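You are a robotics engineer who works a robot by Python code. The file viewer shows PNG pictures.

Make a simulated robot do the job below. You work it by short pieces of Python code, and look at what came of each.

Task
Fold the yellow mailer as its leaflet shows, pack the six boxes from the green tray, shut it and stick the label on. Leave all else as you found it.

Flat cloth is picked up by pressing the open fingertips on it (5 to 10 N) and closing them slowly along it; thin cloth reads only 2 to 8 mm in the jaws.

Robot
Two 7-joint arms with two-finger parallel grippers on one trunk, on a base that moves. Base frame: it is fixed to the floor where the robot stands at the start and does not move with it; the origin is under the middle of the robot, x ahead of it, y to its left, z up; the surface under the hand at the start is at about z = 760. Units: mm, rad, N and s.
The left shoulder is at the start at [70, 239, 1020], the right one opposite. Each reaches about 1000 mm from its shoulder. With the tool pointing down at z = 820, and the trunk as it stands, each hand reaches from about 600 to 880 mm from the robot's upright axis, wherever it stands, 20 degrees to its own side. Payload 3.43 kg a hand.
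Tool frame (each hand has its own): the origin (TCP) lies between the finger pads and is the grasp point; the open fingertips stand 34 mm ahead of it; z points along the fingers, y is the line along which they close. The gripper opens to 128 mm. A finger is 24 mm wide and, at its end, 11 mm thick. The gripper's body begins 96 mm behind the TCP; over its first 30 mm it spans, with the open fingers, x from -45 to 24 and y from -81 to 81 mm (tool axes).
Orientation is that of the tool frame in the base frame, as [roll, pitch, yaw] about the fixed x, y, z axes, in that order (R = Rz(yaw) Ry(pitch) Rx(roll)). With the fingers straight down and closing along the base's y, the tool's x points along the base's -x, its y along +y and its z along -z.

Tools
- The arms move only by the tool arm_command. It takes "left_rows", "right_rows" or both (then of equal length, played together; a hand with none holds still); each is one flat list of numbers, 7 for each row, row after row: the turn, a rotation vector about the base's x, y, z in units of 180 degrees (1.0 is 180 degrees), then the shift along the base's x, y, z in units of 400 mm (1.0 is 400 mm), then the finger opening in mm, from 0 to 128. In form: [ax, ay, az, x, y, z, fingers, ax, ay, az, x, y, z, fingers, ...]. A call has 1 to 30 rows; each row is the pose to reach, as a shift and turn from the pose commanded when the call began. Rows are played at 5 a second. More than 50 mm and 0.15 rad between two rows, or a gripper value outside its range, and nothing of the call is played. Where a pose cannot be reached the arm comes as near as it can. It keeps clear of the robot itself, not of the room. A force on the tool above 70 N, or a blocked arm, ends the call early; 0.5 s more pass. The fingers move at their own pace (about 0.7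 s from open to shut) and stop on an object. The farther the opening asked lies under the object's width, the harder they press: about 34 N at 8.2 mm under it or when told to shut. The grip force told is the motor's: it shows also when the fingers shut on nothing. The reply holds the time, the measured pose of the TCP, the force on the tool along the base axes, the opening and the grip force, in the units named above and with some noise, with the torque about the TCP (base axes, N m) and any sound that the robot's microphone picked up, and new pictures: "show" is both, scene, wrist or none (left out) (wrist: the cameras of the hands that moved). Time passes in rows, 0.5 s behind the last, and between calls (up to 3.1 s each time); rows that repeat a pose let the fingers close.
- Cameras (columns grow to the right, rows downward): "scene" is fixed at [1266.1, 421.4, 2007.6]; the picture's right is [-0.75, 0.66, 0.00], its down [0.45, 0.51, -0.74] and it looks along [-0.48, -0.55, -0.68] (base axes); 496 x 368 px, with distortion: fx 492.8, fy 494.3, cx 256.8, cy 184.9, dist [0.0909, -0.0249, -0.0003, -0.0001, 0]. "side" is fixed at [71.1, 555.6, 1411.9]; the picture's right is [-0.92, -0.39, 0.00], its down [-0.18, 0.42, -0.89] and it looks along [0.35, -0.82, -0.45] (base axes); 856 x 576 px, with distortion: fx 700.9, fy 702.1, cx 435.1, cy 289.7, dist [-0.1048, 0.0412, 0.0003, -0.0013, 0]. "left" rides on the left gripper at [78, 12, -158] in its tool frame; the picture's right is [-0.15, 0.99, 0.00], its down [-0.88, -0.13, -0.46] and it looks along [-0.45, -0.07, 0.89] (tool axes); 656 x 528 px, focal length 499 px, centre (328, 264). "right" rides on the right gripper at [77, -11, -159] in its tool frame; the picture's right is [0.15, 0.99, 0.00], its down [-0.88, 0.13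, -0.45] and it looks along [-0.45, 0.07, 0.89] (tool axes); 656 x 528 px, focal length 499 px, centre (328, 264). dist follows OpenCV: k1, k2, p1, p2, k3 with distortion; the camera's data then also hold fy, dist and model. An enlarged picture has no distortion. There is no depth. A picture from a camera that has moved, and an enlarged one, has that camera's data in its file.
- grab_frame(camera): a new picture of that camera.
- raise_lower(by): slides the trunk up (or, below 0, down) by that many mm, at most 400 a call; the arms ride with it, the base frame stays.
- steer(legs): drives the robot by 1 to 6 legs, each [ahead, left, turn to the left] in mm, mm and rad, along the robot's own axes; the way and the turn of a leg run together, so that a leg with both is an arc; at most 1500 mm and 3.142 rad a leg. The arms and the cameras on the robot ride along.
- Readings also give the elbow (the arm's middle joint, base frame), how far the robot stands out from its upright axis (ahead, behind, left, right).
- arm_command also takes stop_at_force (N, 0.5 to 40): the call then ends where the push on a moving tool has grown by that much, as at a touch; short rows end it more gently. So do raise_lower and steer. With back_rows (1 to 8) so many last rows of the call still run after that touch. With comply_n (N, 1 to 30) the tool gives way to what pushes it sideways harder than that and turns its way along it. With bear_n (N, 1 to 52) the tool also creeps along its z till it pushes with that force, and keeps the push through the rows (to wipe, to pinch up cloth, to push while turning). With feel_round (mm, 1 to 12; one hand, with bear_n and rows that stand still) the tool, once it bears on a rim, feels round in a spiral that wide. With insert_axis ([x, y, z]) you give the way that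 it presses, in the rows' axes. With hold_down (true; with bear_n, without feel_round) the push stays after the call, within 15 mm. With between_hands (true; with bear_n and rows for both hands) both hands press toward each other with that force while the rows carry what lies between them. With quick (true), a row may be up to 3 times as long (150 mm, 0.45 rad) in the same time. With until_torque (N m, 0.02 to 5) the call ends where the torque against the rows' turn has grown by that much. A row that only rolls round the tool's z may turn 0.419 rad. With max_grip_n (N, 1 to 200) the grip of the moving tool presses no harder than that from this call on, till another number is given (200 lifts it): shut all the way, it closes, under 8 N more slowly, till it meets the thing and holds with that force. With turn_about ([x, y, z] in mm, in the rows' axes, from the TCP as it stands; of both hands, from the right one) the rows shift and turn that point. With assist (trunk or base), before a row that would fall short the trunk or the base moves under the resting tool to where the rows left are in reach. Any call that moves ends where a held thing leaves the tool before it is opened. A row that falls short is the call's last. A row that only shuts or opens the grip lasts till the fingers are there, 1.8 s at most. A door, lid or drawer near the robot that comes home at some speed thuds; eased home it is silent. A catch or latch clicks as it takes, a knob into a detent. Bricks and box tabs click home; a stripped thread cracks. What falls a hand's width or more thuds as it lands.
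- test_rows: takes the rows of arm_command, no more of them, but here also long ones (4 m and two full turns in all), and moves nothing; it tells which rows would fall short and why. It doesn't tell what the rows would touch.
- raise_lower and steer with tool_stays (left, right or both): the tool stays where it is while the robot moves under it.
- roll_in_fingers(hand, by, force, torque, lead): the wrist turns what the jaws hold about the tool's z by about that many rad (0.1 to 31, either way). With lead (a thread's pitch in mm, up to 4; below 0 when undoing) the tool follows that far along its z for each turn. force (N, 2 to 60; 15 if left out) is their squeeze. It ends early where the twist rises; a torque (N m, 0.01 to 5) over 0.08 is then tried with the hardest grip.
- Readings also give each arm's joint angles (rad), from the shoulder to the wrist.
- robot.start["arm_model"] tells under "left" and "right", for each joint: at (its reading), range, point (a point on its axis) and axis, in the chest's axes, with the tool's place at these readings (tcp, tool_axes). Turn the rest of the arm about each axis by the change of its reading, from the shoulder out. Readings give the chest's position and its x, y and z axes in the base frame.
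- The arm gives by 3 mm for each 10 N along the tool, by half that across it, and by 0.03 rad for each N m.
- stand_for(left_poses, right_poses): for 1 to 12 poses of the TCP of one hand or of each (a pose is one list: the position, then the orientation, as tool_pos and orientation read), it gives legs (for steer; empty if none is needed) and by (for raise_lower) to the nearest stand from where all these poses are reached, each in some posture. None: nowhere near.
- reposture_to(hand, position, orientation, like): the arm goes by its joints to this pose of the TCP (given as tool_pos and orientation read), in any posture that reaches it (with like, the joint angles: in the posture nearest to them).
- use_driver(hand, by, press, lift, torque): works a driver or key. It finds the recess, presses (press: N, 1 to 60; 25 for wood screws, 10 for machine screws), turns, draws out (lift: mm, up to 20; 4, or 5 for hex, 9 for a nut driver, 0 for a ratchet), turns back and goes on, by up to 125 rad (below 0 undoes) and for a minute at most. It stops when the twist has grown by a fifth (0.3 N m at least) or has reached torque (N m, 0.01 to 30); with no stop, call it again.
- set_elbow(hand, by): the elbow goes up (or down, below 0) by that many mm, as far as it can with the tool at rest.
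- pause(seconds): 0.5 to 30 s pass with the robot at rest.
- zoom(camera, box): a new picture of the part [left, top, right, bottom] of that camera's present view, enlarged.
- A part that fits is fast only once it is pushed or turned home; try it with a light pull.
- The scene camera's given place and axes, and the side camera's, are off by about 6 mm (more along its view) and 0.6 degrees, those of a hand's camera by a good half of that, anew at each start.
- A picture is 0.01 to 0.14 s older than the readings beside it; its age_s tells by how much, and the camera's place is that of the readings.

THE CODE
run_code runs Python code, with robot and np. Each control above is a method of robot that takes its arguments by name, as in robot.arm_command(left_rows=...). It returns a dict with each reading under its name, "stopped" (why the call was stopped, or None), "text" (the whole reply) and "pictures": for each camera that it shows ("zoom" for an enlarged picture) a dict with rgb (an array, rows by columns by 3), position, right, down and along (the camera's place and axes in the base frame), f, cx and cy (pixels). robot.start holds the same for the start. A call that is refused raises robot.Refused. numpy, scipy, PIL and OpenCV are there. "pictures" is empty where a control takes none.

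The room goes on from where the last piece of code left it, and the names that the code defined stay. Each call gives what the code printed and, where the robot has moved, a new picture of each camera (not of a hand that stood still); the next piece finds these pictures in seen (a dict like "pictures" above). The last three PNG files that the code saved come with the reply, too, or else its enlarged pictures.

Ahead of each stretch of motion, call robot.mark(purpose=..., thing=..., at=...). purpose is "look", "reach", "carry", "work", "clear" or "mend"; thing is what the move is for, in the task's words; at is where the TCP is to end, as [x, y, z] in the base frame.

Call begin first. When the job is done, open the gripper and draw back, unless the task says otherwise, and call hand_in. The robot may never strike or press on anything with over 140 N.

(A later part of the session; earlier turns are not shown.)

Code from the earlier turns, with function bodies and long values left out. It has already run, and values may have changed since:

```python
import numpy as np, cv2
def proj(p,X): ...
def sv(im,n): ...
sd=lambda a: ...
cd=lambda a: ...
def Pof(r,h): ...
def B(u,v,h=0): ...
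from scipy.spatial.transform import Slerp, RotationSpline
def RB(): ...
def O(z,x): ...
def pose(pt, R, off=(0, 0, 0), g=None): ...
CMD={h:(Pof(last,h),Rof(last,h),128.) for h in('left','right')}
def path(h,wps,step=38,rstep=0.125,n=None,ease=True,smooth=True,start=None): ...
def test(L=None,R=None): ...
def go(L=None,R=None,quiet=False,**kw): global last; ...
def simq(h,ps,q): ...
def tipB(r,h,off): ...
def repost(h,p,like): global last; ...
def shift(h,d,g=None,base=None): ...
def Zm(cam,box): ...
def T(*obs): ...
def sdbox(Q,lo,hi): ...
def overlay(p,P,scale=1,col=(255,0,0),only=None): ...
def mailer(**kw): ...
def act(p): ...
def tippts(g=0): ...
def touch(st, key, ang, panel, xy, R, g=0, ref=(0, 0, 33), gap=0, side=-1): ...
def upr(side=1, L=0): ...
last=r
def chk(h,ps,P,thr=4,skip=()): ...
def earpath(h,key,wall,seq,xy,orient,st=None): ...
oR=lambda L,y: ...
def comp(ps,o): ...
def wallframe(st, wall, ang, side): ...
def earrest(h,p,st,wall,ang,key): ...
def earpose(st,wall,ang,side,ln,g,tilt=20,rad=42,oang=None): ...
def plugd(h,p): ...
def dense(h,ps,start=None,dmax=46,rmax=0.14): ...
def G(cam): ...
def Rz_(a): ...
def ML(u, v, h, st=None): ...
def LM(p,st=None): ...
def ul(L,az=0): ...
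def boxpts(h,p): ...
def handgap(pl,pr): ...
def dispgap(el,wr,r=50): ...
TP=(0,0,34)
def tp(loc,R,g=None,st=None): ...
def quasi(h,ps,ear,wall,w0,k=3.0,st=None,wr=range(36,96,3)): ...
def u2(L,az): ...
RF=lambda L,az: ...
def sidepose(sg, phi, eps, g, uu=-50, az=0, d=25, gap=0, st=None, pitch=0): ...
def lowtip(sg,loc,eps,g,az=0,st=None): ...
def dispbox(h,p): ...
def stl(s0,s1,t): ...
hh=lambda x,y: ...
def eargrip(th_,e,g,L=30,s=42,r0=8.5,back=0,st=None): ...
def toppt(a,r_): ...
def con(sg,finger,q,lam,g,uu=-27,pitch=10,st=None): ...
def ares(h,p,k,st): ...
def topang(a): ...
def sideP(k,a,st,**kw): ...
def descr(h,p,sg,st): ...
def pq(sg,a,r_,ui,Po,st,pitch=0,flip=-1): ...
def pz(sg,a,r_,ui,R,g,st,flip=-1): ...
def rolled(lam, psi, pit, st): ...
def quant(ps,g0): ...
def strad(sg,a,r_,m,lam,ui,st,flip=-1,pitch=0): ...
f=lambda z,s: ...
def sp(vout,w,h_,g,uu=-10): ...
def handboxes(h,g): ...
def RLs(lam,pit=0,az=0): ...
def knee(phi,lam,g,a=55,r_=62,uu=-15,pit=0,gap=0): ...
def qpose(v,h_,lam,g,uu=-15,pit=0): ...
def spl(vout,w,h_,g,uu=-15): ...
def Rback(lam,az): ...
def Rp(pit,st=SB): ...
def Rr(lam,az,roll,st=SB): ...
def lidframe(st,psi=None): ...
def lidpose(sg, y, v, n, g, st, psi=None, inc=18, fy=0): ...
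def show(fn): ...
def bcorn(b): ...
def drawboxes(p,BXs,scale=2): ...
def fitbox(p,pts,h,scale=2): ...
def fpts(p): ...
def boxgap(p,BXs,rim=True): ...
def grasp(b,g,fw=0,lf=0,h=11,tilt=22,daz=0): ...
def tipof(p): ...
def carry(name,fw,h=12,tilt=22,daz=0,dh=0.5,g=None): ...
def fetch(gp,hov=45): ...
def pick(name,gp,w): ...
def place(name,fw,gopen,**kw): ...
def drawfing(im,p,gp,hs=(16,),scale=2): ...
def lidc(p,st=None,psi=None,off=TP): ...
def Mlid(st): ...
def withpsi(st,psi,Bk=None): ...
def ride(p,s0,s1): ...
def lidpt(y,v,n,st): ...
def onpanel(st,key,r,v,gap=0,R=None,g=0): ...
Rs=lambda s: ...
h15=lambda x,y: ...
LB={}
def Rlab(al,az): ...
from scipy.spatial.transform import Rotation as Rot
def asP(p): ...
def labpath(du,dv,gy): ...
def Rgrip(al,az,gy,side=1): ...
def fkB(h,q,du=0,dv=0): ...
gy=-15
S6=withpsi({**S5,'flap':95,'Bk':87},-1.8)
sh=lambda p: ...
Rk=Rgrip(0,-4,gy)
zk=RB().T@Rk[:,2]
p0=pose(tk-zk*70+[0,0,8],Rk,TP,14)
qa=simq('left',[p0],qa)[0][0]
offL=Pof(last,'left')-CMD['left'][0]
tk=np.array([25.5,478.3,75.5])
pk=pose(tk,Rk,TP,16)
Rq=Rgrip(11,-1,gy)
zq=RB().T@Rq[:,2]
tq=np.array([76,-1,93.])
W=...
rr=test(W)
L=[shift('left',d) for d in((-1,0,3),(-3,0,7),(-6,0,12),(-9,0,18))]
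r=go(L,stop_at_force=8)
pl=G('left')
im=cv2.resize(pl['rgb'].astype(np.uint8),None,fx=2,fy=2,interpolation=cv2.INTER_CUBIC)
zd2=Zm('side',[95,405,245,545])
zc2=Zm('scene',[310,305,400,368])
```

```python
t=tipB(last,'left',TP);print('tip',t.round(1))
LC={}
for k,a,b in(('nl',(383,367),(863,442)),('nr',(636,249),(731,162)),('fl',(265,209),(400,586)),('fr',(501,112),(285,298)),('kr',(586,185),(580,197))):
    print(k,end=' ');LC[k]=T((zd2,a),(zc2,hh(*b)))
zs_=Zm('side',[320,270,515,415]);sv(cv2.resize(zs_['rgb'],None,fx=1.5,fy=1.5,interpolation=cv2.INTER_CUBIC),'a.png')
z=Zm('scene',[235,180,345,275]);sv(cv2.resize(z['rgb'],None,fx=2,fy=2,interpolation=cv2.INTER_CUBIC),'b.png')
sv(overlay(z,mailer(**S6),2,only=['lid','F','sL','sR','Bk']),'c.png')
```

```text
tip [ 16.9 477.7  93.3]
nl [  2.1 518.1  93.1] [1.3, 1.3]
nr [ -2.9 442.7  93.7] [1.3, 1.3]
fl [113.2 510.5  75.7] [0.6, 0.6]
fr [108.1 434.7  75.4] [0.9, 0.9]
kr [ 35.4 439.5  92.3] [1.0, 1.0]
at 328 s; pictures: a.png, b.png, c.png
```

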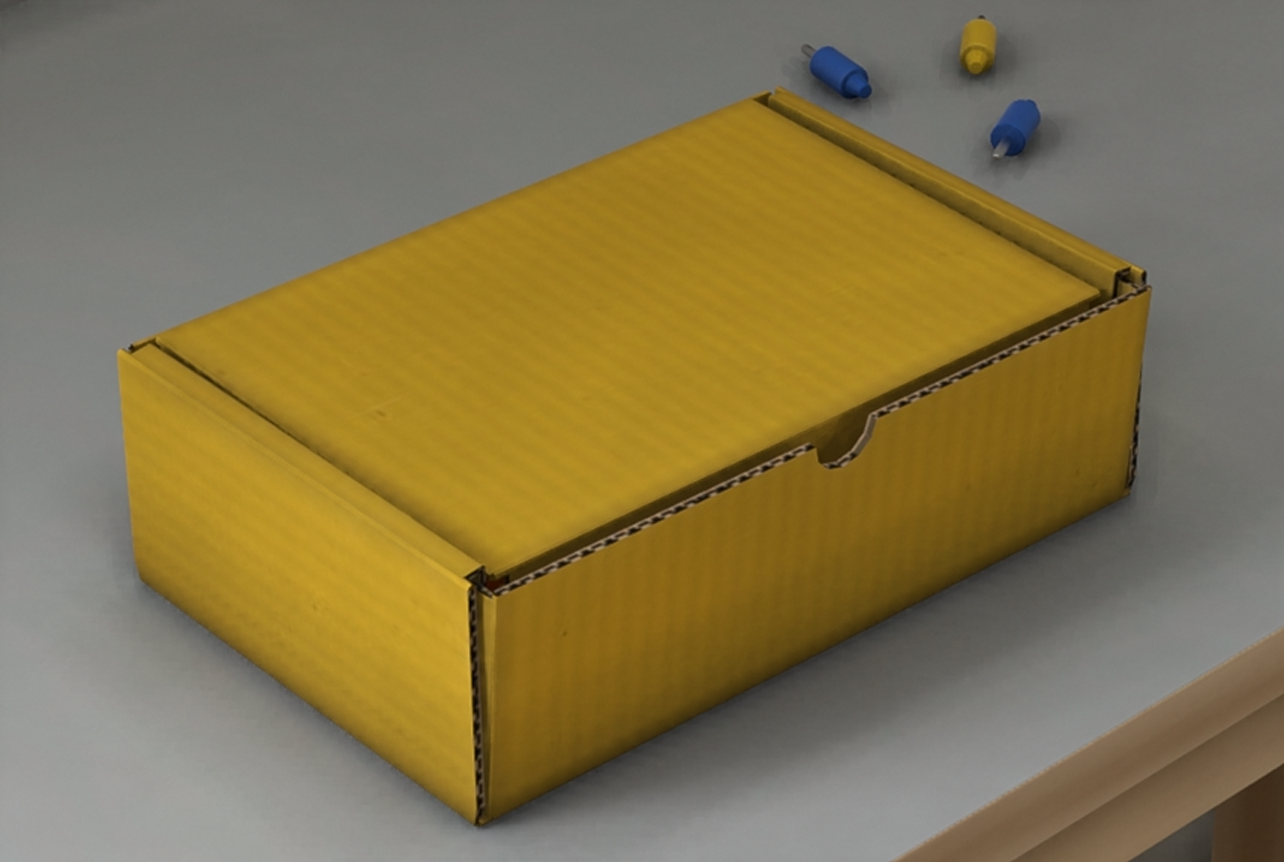

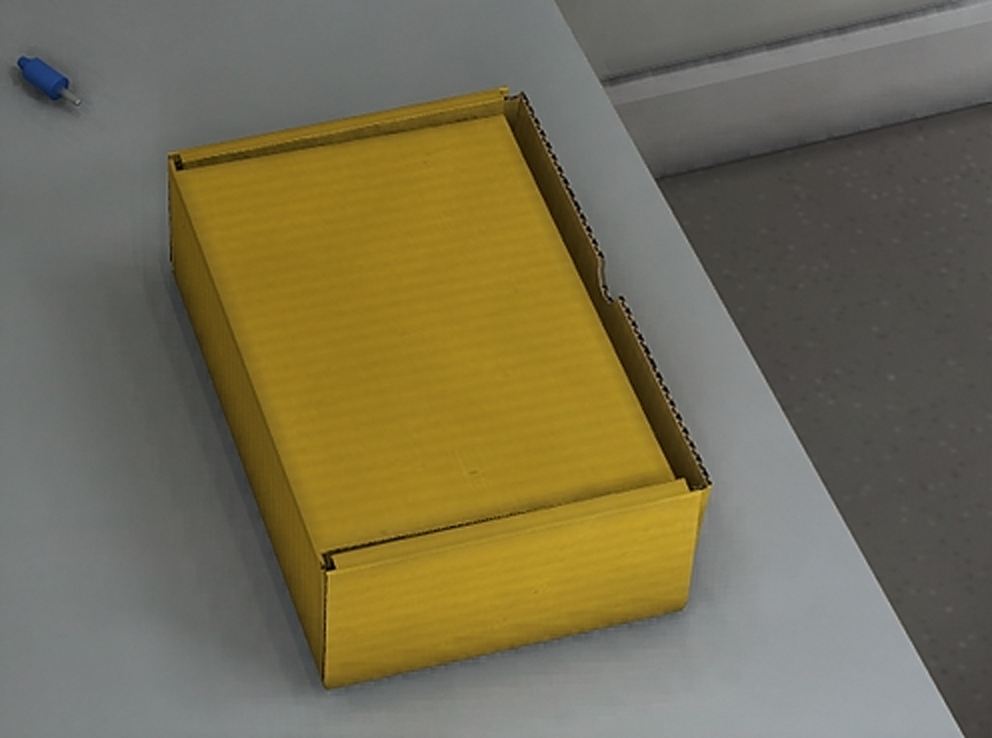

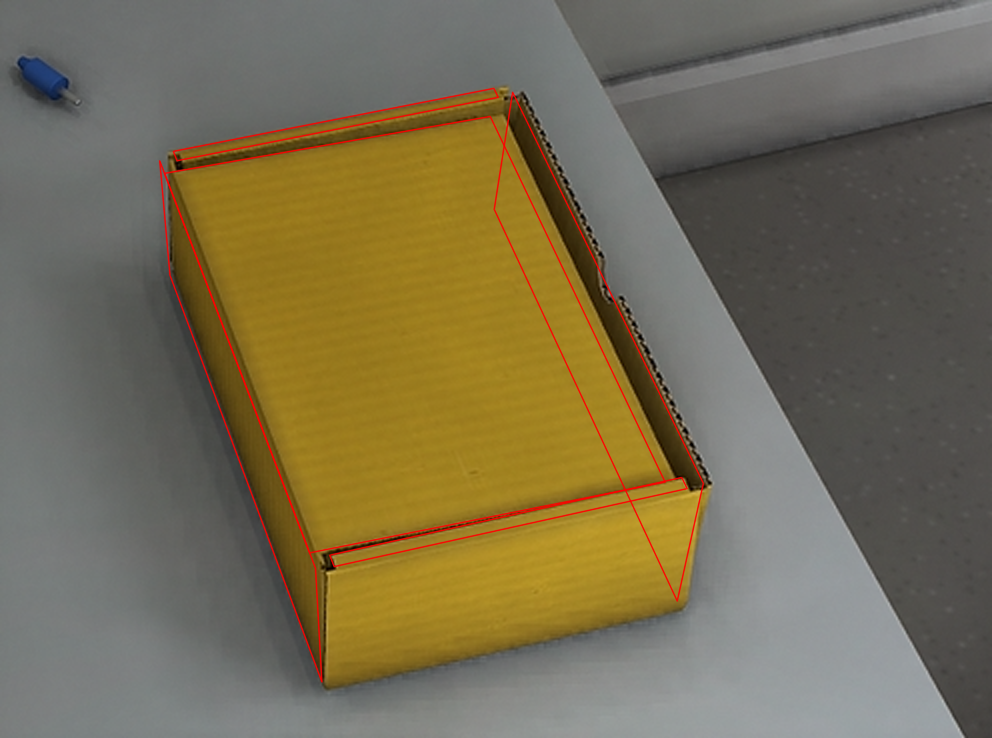

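```python
LD={}
for k,a,b in(('front right',(1101,292),(503,114)),('back right',(752,98),(177,171)),('back left',(157,340),(324,552)),('front left',(494,574),(676,481)),('F right',(1149,287),(523,94)),('F left',(494,596),(709,486)),('base FL',(479,824),(686,608)),('base BL',(141,582),(326,687))):
    print(k,end=' ');LD[k]=T((zs_,h15(*a)),(z,hh(*b)))
c=np.mean([LD[k] for k in('front right','back right','back left','front left')],0)
wv=LD['back left']-LD['back right']+LD['front left']-LD['front right'];dv_=LD['back left']-LD['front left']+LD['back right']-LD['front right']
print('lid centre',c.round(1),'yaw',np.degrees(np.arctan2(-wv[0],wv[1])).round(2),np.degrees(np.arctan2(dv_[1],dv_[0])).round(2),'size',np.linalg.norm(wv)/2,np.linalg.norm(dv_)/2,'slope',np.degrees(np.arctan2(dv_[2],dv_[0])).round(2))
print((RB().T@CMD['right'][1]).round(2),last['right_joint angles'])
```

```text
front right [ 40.8 -88.2  70.5] [0.3, 0.3]
back right [189.7 -92.7  75.2] [0.4, 0.4]
back left [195.6 128.2  74.8] [0.0, 0.0]
front left [ 48.2 132.3  70.9] [0.3, 0.3]
F right [ 29.1 -94.8  74. ] [0.1, 0.1]
F left [ 37.7 141.   73.5] [0.5, 0.5]
base FL [ 42.5 144.1   2.4] [0.4, 0.4]
base BL [196.3 138.    0.3] [0.9, 0.9]
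lid centre [118.6  19.9  72.9] yaw -1.73 -1.65 size 220.8107147843085 148.24457866738615 slope 1.66
[[-0.91  0.29  0.31]
 [ 0.32 -0.01  0.95]
 [ 0.27  0.96 -0.09]] [0.279, 1.267, -0.398, 2.086, -0.522, 0.656, -2.662]
at 328 s; pictures: none, as the robot has not moved
```

```python
L=path('left',[pose((20,470,130),Rk,TP,0),pose((30,430,155),Rk,TP,0)],n=5)
r=go(L)
pl=G('left');im=cv2.resize(pl['rgb'].astype(np.uint8),None,fx=2,fy=2,interpolation=cv2.INTER_CUBIC);sv(im,'a.png')
zd2=Zm('side',[130,340,300,480]);sv(zd2['rgb'],'b.png');zc2=Zm('scene',[310,280,410,355]);sv(cv2.resize(zc2['rgb'],None,fx=2,fy=2,interpolation=cv2.INTER_CUBIC),'c.png')
```

```text
left tcp [ -1.4 442.  155.1] cmd [ -2.1 441.1 155. ] z [ 0.946 -0.323  0.001] x [0.323 0.946 0.001] F [-0.4 -1.1  1.3] M [-0.01 -0.    0.03] w 0.3 gf 34.4 q [1.449, 1.293, -1.735, 2.044, -0.625, -0.494, 0.515]
right tcp [-190.6 -173.3  120.4] cmd [-190.1 -174.4  119.6] z [ 0.309  0.947 -0.088] x [-0.907  0.321  0.273] F [ 0.1  0.3 -0.8] M [-0.03 -0.01  0.02] w 18.1 gf 0.0 q [0.276, 1.264, -0.398, 2.086, -0.522, 0.656, -2.667]
t 329.8 chest [-238.0, 16.7, 1022.6] stopped: None ["left joints allow a turn about the tool's z of: [3.84, -6.283]", 'stops so far: 1, the hardest at 75 N']
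at 330 s; pictures: scene, left, side, a.png, b.png, c.png
```

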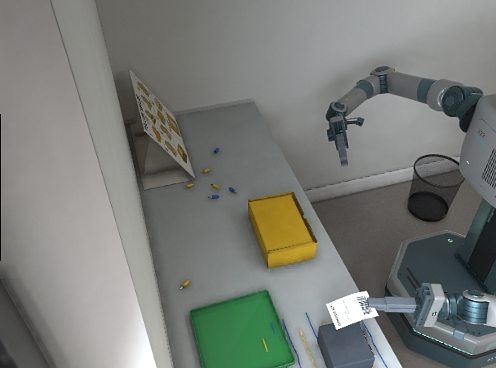

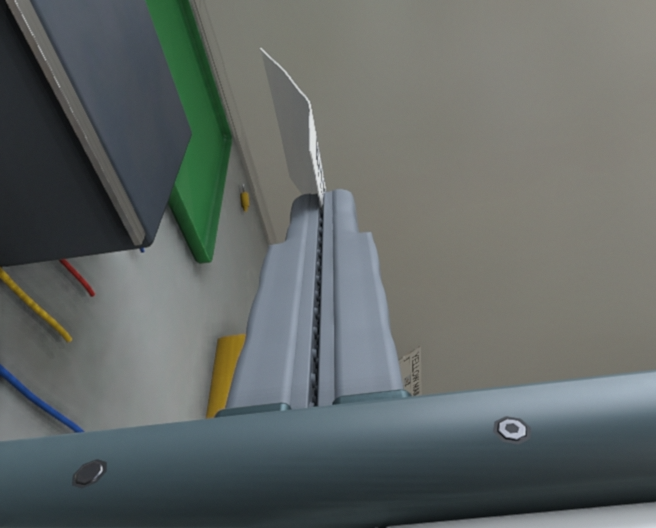

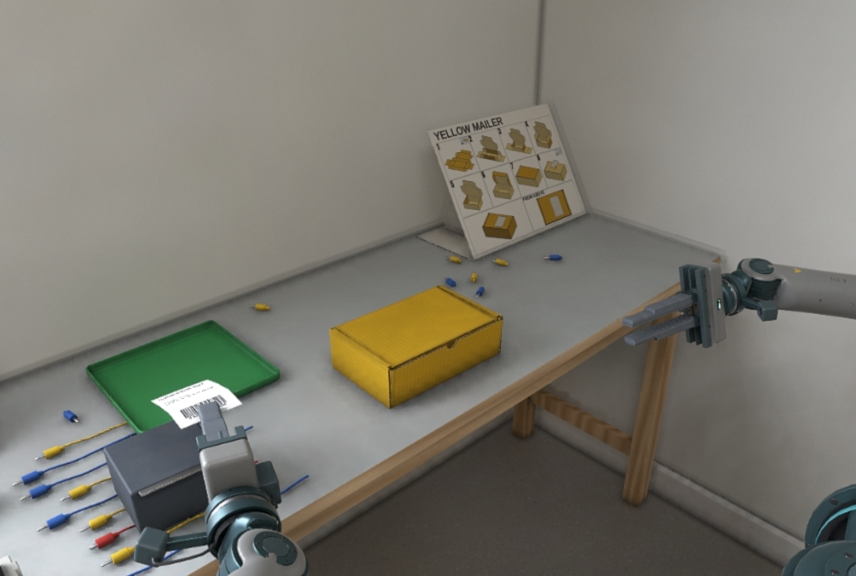

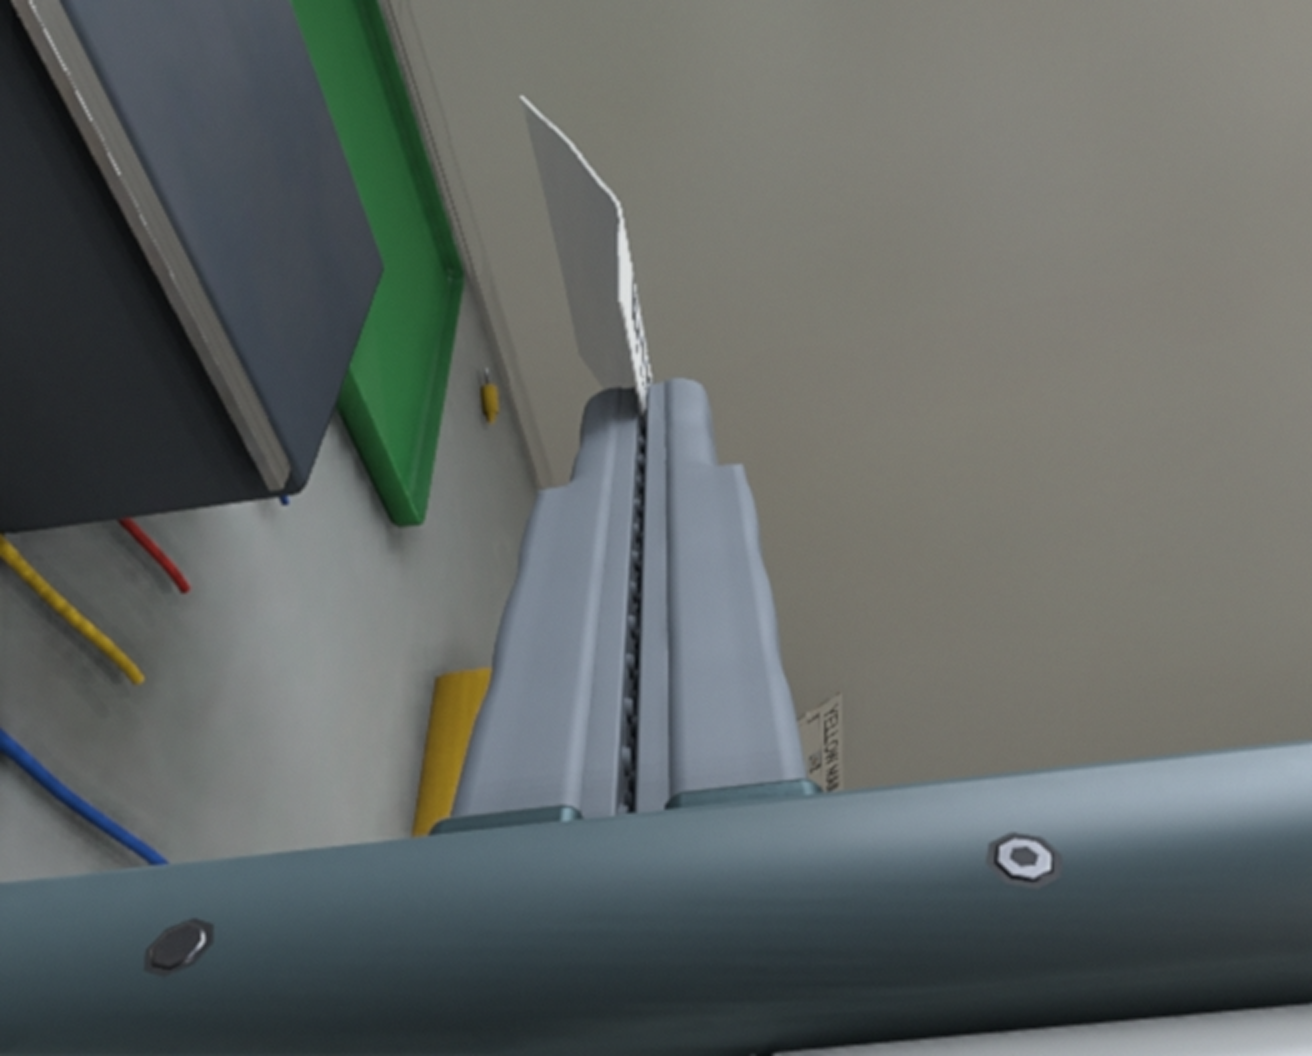

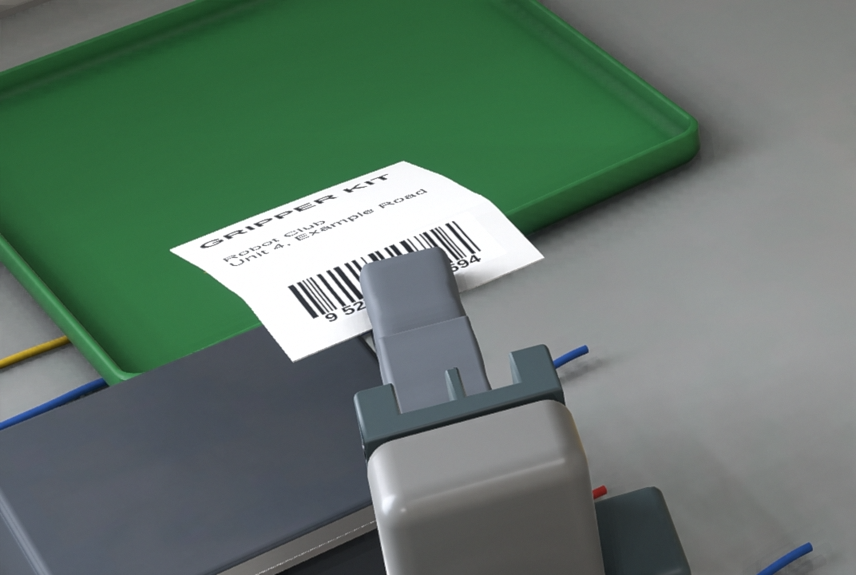

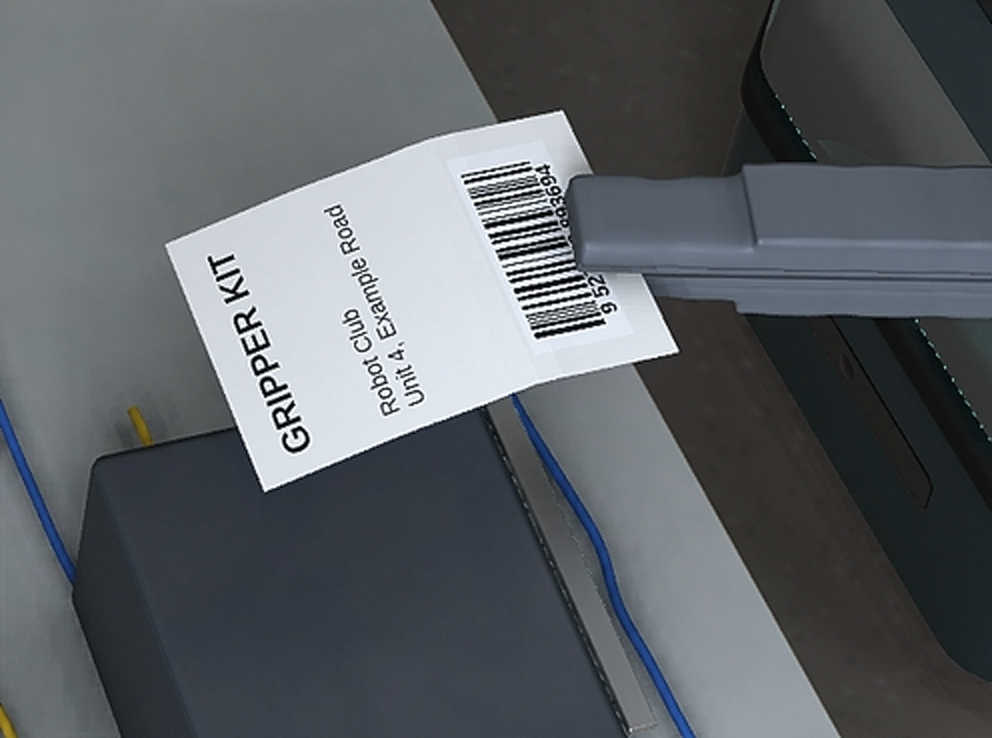

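```python
t=tipB(last,'left',TP);LC2={}
for k,a,b in(('nl',(293,361),(678,352)),('nr',(544,258),(563,110)),('fl',(170,250),(264,491)),('fr',(405,161),(165,245))):
    print(k,end=' ');LC2[k]=T((zd2,a),(zc2,hh(*b)))
Rl=Rz_(-18.85+15);print({k:((x-t)@Rl).round(1) for k,x in LC2.items()})
yawL=-1.7;e1=np.array([cd(yawL),sd(yawL),0]);e2=np.array([-sd(yawL),cd(yawL),0]);ez=np.array([0,0,1.])
Cn=np.array([118.6,19.9,72.9])-19.5*e2;lidh=lambda s:72.9+s*np.tan(np.radians(1.66))
Fe=Cn+57*e1;Fe[2]=lidh(57)
def laypose(th,al,lift=0,g=0):
    H1=Fe+75.8*(-cd(th)*e1+sd(th)*ez);tip=H1+20.6*(-cd(al)*e1+sd(al)*ez)-1.5*e2+lift*ez
    return pose(tip,Rgrip(al,yawL,gy),TP,g)
lay=[laypose(*a) for a in((27,8),(22,10),(16,13),(10,16),(6,17.5),(4.3,18))];print(np.array([tipof(p) for p in lay]).round(1))
hov=laypose(27,8,12)
Rpr=RB()@Rz_(30)@O([sd(30),0,-cd(30)],[-cd(30),0,-sd(30)]) if False else None
def Rpress(L_,az): return RB()@Rz_(az)@np.array([[-cd(L_),0,sd(L_)],[0,1,0],[-sd(L_),0,-cd(L_)]])
Rpr=Rpress(30,30);print(np.linalg.det(Rpr),(RB().T@Rpr).round(2))
def presspose(s,dh=0,g=30):
    X=Cn+s*e1;X[2]=lidh(s)+dh;return pose(X,Rpr,(11,0,34),g)
La=path('left',[pose((60,250,152),Rgrip(3,-3,gy),TP,0),pose((82,60,140),Rgrip(7,-2,gy),TP,0),hov],step=36)
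sl=Slerp([0,1],Rot.from_matrix([CMD['right'][1],Rpr]));Rs=lambda s:sl([s]).as_matrix()[0]
rh=presspose(38,42);rh=shift('right',(0,-22,0),base=rh)
Ra=path('right',[pose((-70,-140,145),Rs(.35),TP,18),pose((80,-95,150),Rs(.8),TP,30),rh],step=40,rstep=0.135)
Ra=[(a,b,18 if i<5 else 30) for i,(a,b,_) in enumerate(Ra)]
print(len(La),len(Ra));n=max(len(La),len(Ra))
La=path('left',[pose((60,250,152),Rgrip(3,-3,gy),TP,0),pose((82,60,140),Rgrip(7,-2,gy),TP,0),hov],n=n)
print(np.array([[*tipof(a),*tipof(b),handgap(a,b)] for a,b in zip(La,Ra)]).round())
S7=withpsi({**S6,'u':116.2,'v':19.9,'yaw':-1.7,'Bk':88},-1.66);Pm=mailer(**S7)
print(chk('right',Ra,Pm,thr=15),chk('left',La+lay,Pm,thr=8),handgap(lay[-1],presspose(38)),handgap(lay[0],rh))
for x in simq('right',Ra[::3]+[presspose(38),presspose(-38)],last['right_joint angles']):print(x)
_=test(La+lay[1::2]+[shift('left',(-70,18,26),base=lay[-1])],Ra+[Ra[-1]]*2+[presspose(38),presspose(-38)])
```

```text
nl [ 17.  471.4 154.5] [1.1, 1.1]
nr [ 11.7 395.8 154.6] [1.3, 1.3]
fl [125.9 463.8 130.3] [0.8, 0.8]
fr [120.9 387.9 130.1] [0.5, 0.5]
{'nl': array([-16.5,  39.4,  -0.7]), 'nr': array([-16.7, -36.4,  -0.5]), 'fl': array([ 92.7,  39.2, -24.9]), 'fr': array([ 92.8, -36.9, -25.1])}
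[[ 8.710e+01 -2.000e-01  1.118e+02]
 [ 8.440e+01 -1.000e-01  1.065e+02]
 [ 8.210e+01 -0.000e+00  1.001e+02]
 [ 8.050e+01  0.000e+00  9.340e+01]
 [ 8.000e+01  0.000e+00  8.870e+01]
 [ 7.980e+01  0.000e+00  8.660e+01]]
1.0 [[-0.75 -0.5   0.43]
 [-0.43  0.87  0.25]
 [-0.5   0.   -0.87]]
15 16
[[  33.  413.  155. -167. -144.  121.  526.]
 [  39.  384.  154. -145. -145.  129.  496.]
 [  44.  355.  154. -123. -146.  135.  465.]
 [  48.  326.  154. -101. -146.  141.  433.]
 [  53.  297.  153.  -79. -142.  144.  399.]
 [  57.  268.  152.  -58. -136.  146.  360.]
 [  62.  239.  152.  -36. -130.  147.  326.]
 [  66.  209.  151.  -14. -124.  149.  292.]
 [  69.  180.  149.    9. -117.  150.  261.]
 [  73.  151.  148.   32. -110.  150.  230.]
 [  76.  122.  146.   57. -102.  151.  189.]
 [  79.   93.  143.   83.  -94.  150.  150.]
 [  82.   64.  140.  109.  -78.  145.  107.]
 [  84.   35.  135.  133.  -53.  136.   65.]
 [  86.   13.  128.  153.  -31.  127.   38.]
 [  87.   -0.  124.  164.  -18.  122.   37.]]
[] [(20, [('lid', 'f-', 4.6)]), (21, [('F', 'F-', 7.9), ('lid', 'f-', 2.5)])] 37.0 44.0
(array([ 0.36,  1.23, -0.42,  2.04, -0.64,  0.73, -2.58]), np.float64(0.0), array([-543., -558.,  129.]), array([-246., -399.,  158.]))
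(array([ 0.8 ,  1.09, -0.58,  1.86, -1.  ,  1.03, -2.44]), np.float64(0.1), array([-454., -530.,  135.]), array([-167., -387.,  241.]))
(array([ 1.1 ,  0.92, -0.73,  1.7 , -1.27,  1.27, -2.49]), np.float64(0.1), array([-369., -485.,  161.]), array([-101., -339.,  306.]))
(array([ 1.32,  0.75, -0.89,  1.52, -1.5 ,  1.41, -2.64]), np.float64(0.1), array([-301., -429.,  202.]), array([ -44., -270.,  354.]))
(array([ 1.48,  0.55, -1.07,  1.31, -1.71,  1.42, -2.84]), np.float64(0.1), array([-249., -358.,  245.]), array([  11., -183.,  374.]))
(array([ 1.55,  0.36, -1.24,  1.11, -1.84,  1.34, -2.94]), np.float64(0.1), array([-216., -279.,  268.]), array([ 47., -85., 355.]))
(array([ 1.52,  0.34, -1.31,  1.12, -1.84,  1.26, -2.89]), np.float64(0.1), array([-214., -270.,  253.]), array([ 47., -63., 313.]))
(array([ 1.52,  0.47, -1.35,  1.49, -1.88,  1.29, -2.64]), np.float64(0.0), array([-232., -324.,  250.]), array([-29., -61., 311.]))
every row is in reach
at 330 s; pictures: scene, side
```

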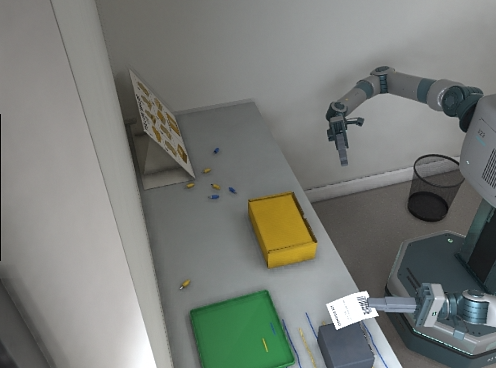

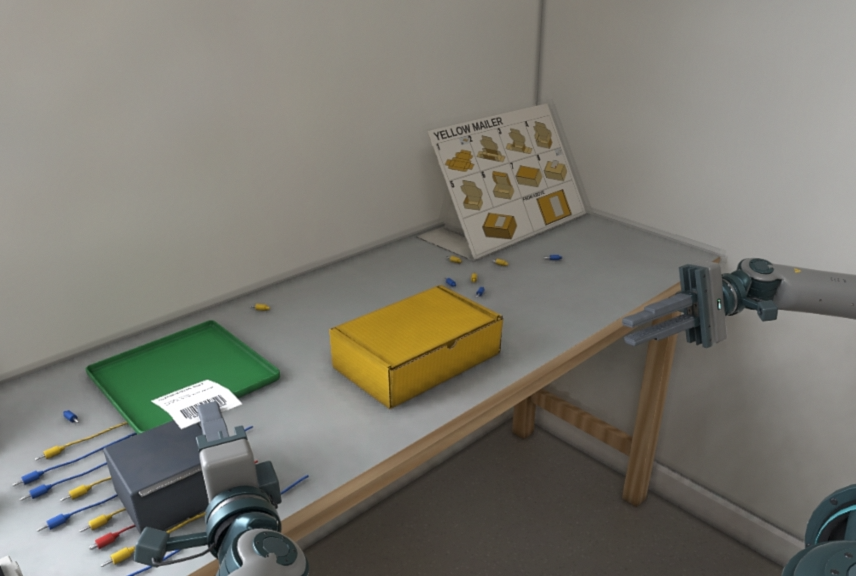

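```python
robot.mark(purpose='carry',thing='label onto the lid',at=lay[-1][0].tolist())
r=go(La,Ra)
zs_=Zm('side',[320,250,515,395]);sv(cv2.resize(zs_['rgb'],None,fx=1.5,fy=1.5,interpolation=cv2.INTER_CUBIC),'a.png')
z=Zm('scene',[235,170,345,265]);im=cv2.resize(z['rgb'].astype(np.uint8),None,fx=2,fy=2,interpolation=cv2.INTER_CUBIC)
TG=[Cn+a*57*e1+b*38*e2+ez*(lidh(a*57)-72.9) for a,b in((1,1),(1,-1),(-1,-1),(-1,1))]
def drawT(im,p,sc):
    uv=np.array([proj(p,B(*x)) for x in TG]).reshape(-1,2);cv2.polylines(im,[np.round(((uv+.5)*sc-.5)*8).astype(np.int32)],True,(255,0,0),1,cv2.LINE_AA,3);return im
sv(drawT(im,z,2),'b.png')
pr=G('right');sv(drawT(cv2.resize(pr['rgb'].astype(np.uint8),None,fx=2,fy=2,interpolation=cv2.INTER_CUBIC),pr,2),'c.png')
```

```text
left tcp [ 54.1   8.1 129.4] cmd [ 54.8   9.6 128.4] z [ 0.947 -0.29  -0.138] x [ 0.288  0.957 -0.036] F [ 0.6 -0.1 -0.2] M [-0.02 -0.04  0.02] w 0.3 gf 34.0 q [1.511, 0.274, -1.772, 1.819, -0.037, -1.244, 0.197]
right tcp [148.8 -25.2 152. ] cmd [149.5 -26.5 150.9] z [ 0.432  0.247 -0.867] x [-0.751 -0.434 -0.498] F [0.1 0.4 0.5] M [0.02 0.04 0.02] w 30.0 gf 0.1 q [1.525, 0.358, -1.176, 1.152, -1.895, 1.384, -2.916]
t 333.4 chest [-234.7, 13.9, 1023.3] stopped: None ["left joints allow a turn about the tool's z of: [4.014, -3.491]", "right joints allow a turn about the tool's z of: [6.283, 0.0]", 'stops so far: 1, the hardest at 75 N']
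at 333 s; pictures: scene, right, left, side, a.png, b.png, c.png
```

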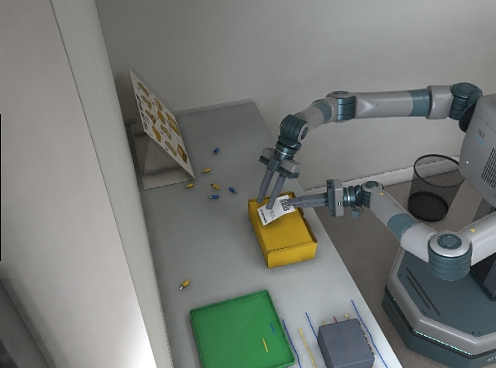

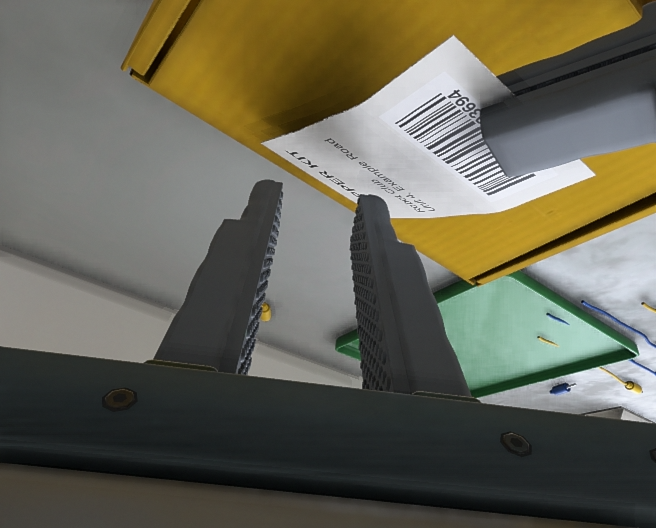

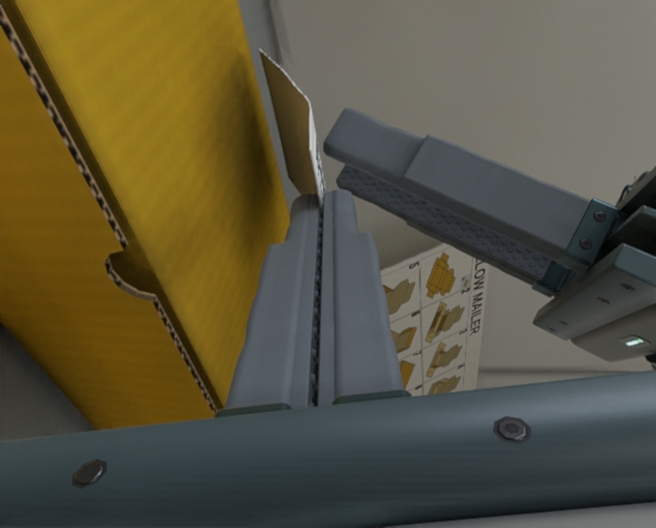

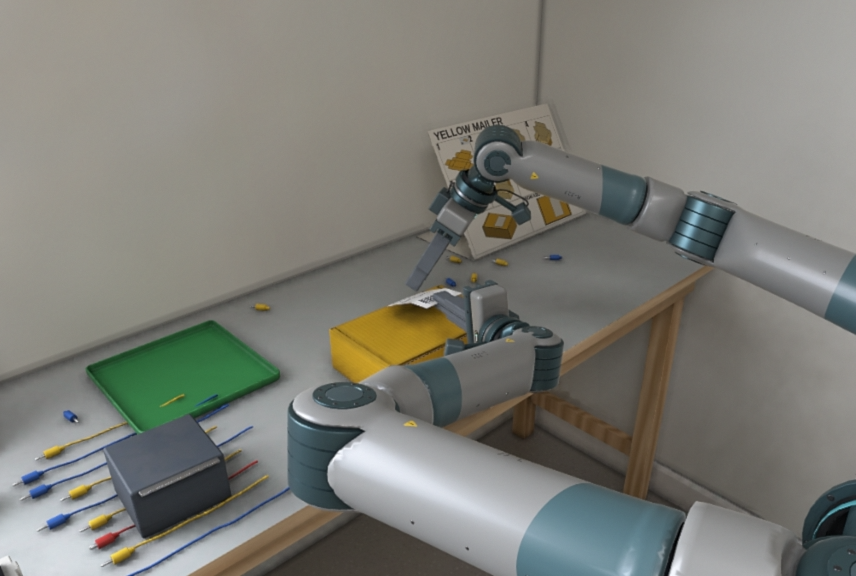

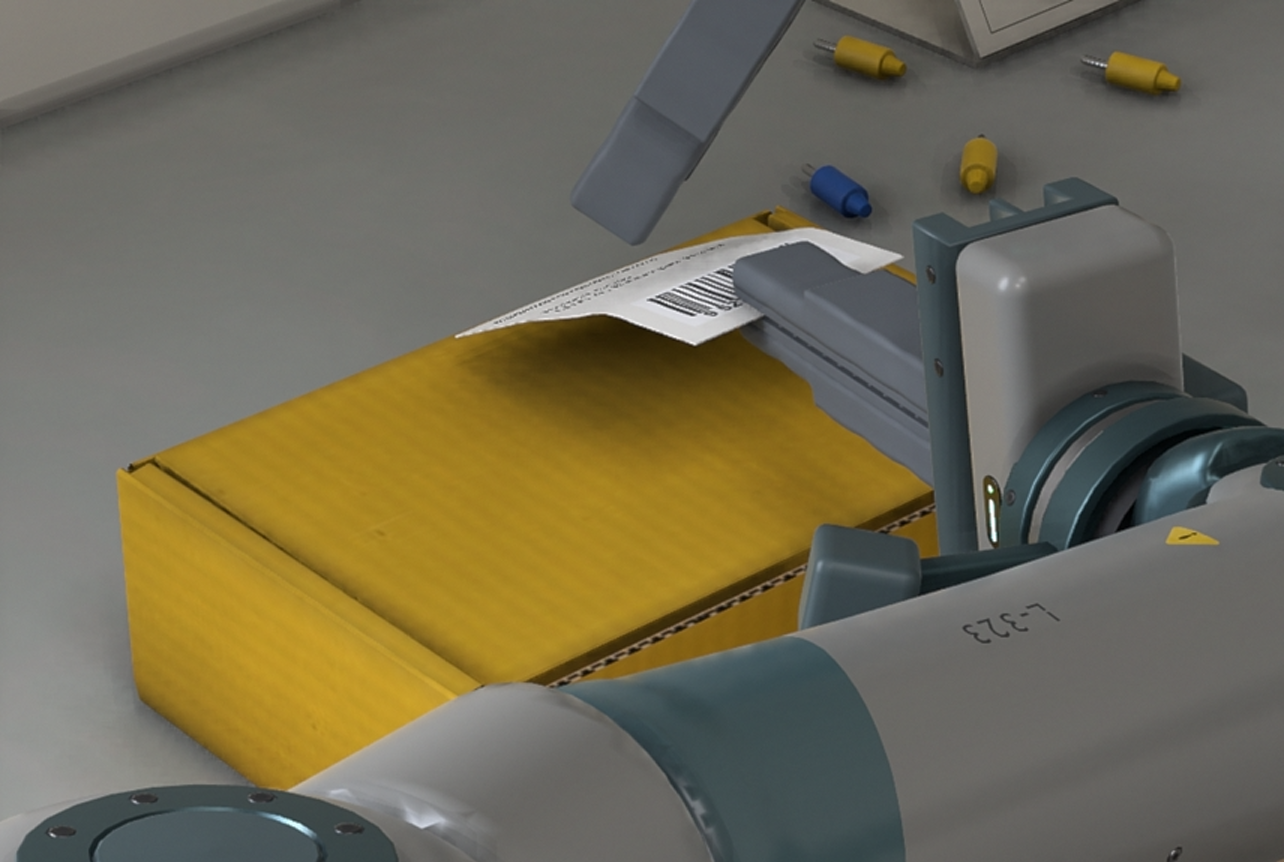

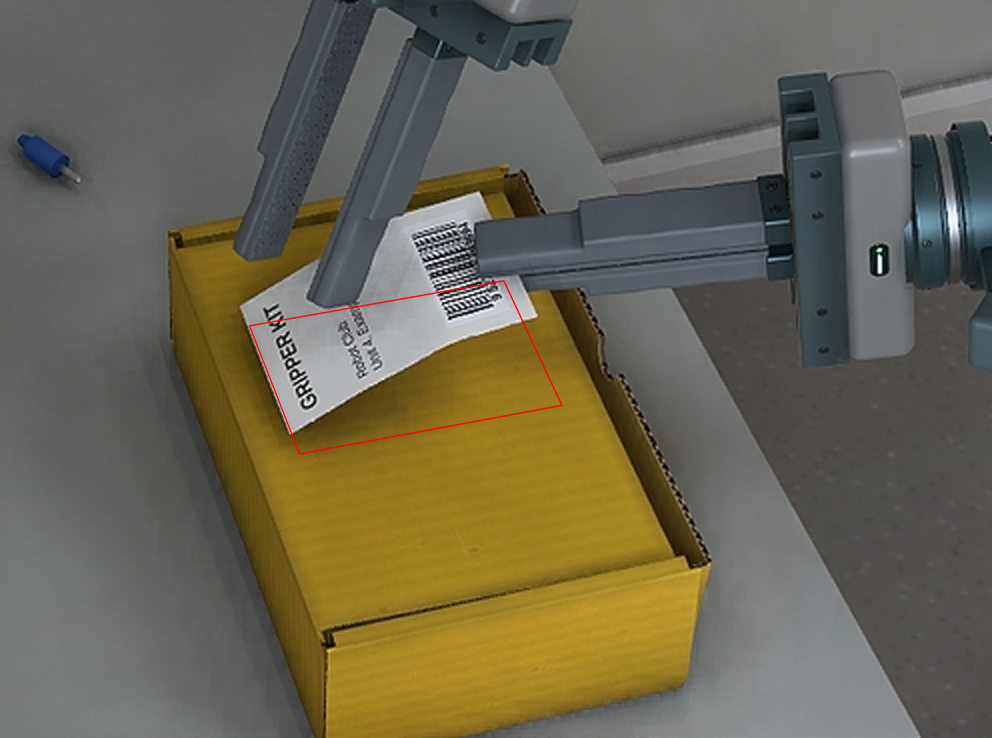

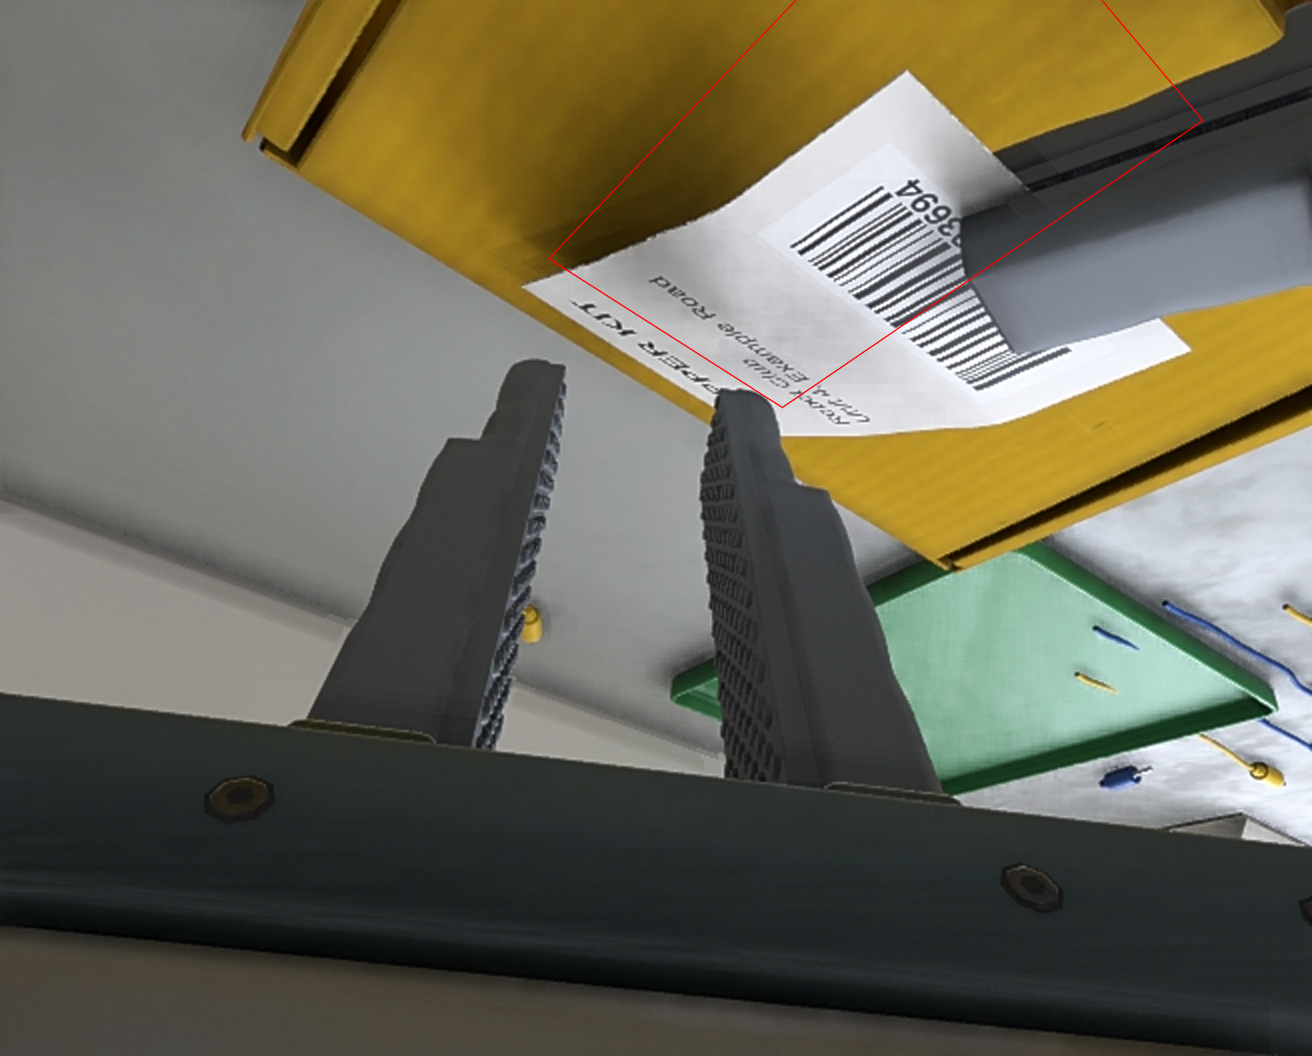

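```python
LC3={}
for k,a,b in(('nl',(696,346),(537,317)),('nr',(903,256),(479,191)),('fl',(455,337),(290,435))):
    print(k,end=' ');LC3[k]=T((zs_,h15(*a)),(z,hh(*b)))
print('fr',end=' ');LC3['fr']=T((pr,hh(522,287)),(z,hh(240,305)))
print('nr2',end=' ');_=T((pr,hh(907,70)),(z,hh(479,191)))
print({k:np.array([(x-Cn)@e1,(x-Cn)@e2,x[2]]).round(1) for k,x in LC3.items()})
print(tipB(last,'left',TP).round(1),tipof(CMD['left']).round(1))
```

```text
nl [ 75.2  37.3 124.6] [0.2, 0.2]
nr [ 72.8 -38.5 125.6] [0.2, 0.2]
fl [179.5  34.4  84.6] [0.2, 0.2]
fr [176.8 -42.9  84.2] [0.0, 0.0]
nr2 [ 72.  -39.5 124.6] [0.4, 0.4]
{'nl': array([-43.9,  35.6, 124.6]), 'nr': array([-44. , -40.2, 125.6]), 'fl': array([60.4, 35.8, 84.6]), 'fr': array([ 60. , -41.6,  84.2])}
[ 86.3  -1.8 124.7] [ 87.1  -0.2 123.8]
at 333 s; pictures: none, as the robot has not moved
```

```python
cor=-3.5*e1+2.4*e2+0.8*ez
L=[shift('left',cor,base=laypose(27,8,7))]+[shift('left',cor,base=p) for p in lay]
Rr_=path('right',[presspose(38,14)],n=len(L))
print(min(handgap(a,b) for a,b in zip(L,Rr_)))
r=go(L,Rr_)
z=Zm('scene',[235,170,345,265]);sv(drawT(cv2.resize(z['rgb'].astype(np.uint8),None,fx=2,fy=2,interpolation=cv2.INTER_CUBIC),z,2),'a.png')
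pr=G('right');sv(drawT(cv2.resize(pr['rgb'].astype(np.uint8),None,fx=2,fy=2,interpolation=cv2.INTER_CUBIC),pr,2),'b.png')
pl=G('left');sv(drawT(cv2.resize(pl['rgb'].astype(np.uint8),None,fx=2,fy=2,interpolation=cv2.INTER_CUBIC),pl,2),'c.png')
```

```text
40.0
left tcp [46.3 11.1 96.4] cmd [45.4 12.3 97.5] z [ 0.91  -0.288 -0.298] x [ 0.278  0.957 -0.078] F [-1.6 -2.3  0.5] M [-0.07  0.03 -0.04] w 0.3 gf 33.8 q [1.525, 0.286, -1.765, 1.834, 0.152, -1.213, 0.175]
right tcp [149.7  -6.2 122.4] cmd [149.5  -4.5 122.9] z [ 0.435  0.246 -0.866] x [-0.751 -0.431 -0.499] F [ 0.2 -0.8 -0.2] M [ 0.   -0.01 -0.02] w 30.0 gf 0.1 q [1.497, 0.326, -1.196, 1.145, -1.922, 1.347, -2.89]
t 335.3 chest [-234.6, 15.3, 1020.6] stopped: None ["left joints allow a turn about the tool's z of: [4.014, -3.665]", "right joints allow a turn about the tool's z of: [6.283, 0.0]", 'stops so far: 1, the hardest at 75 N']
at 335 s; pictures: scene, right, left, side, a.png, b.png, c.png
```

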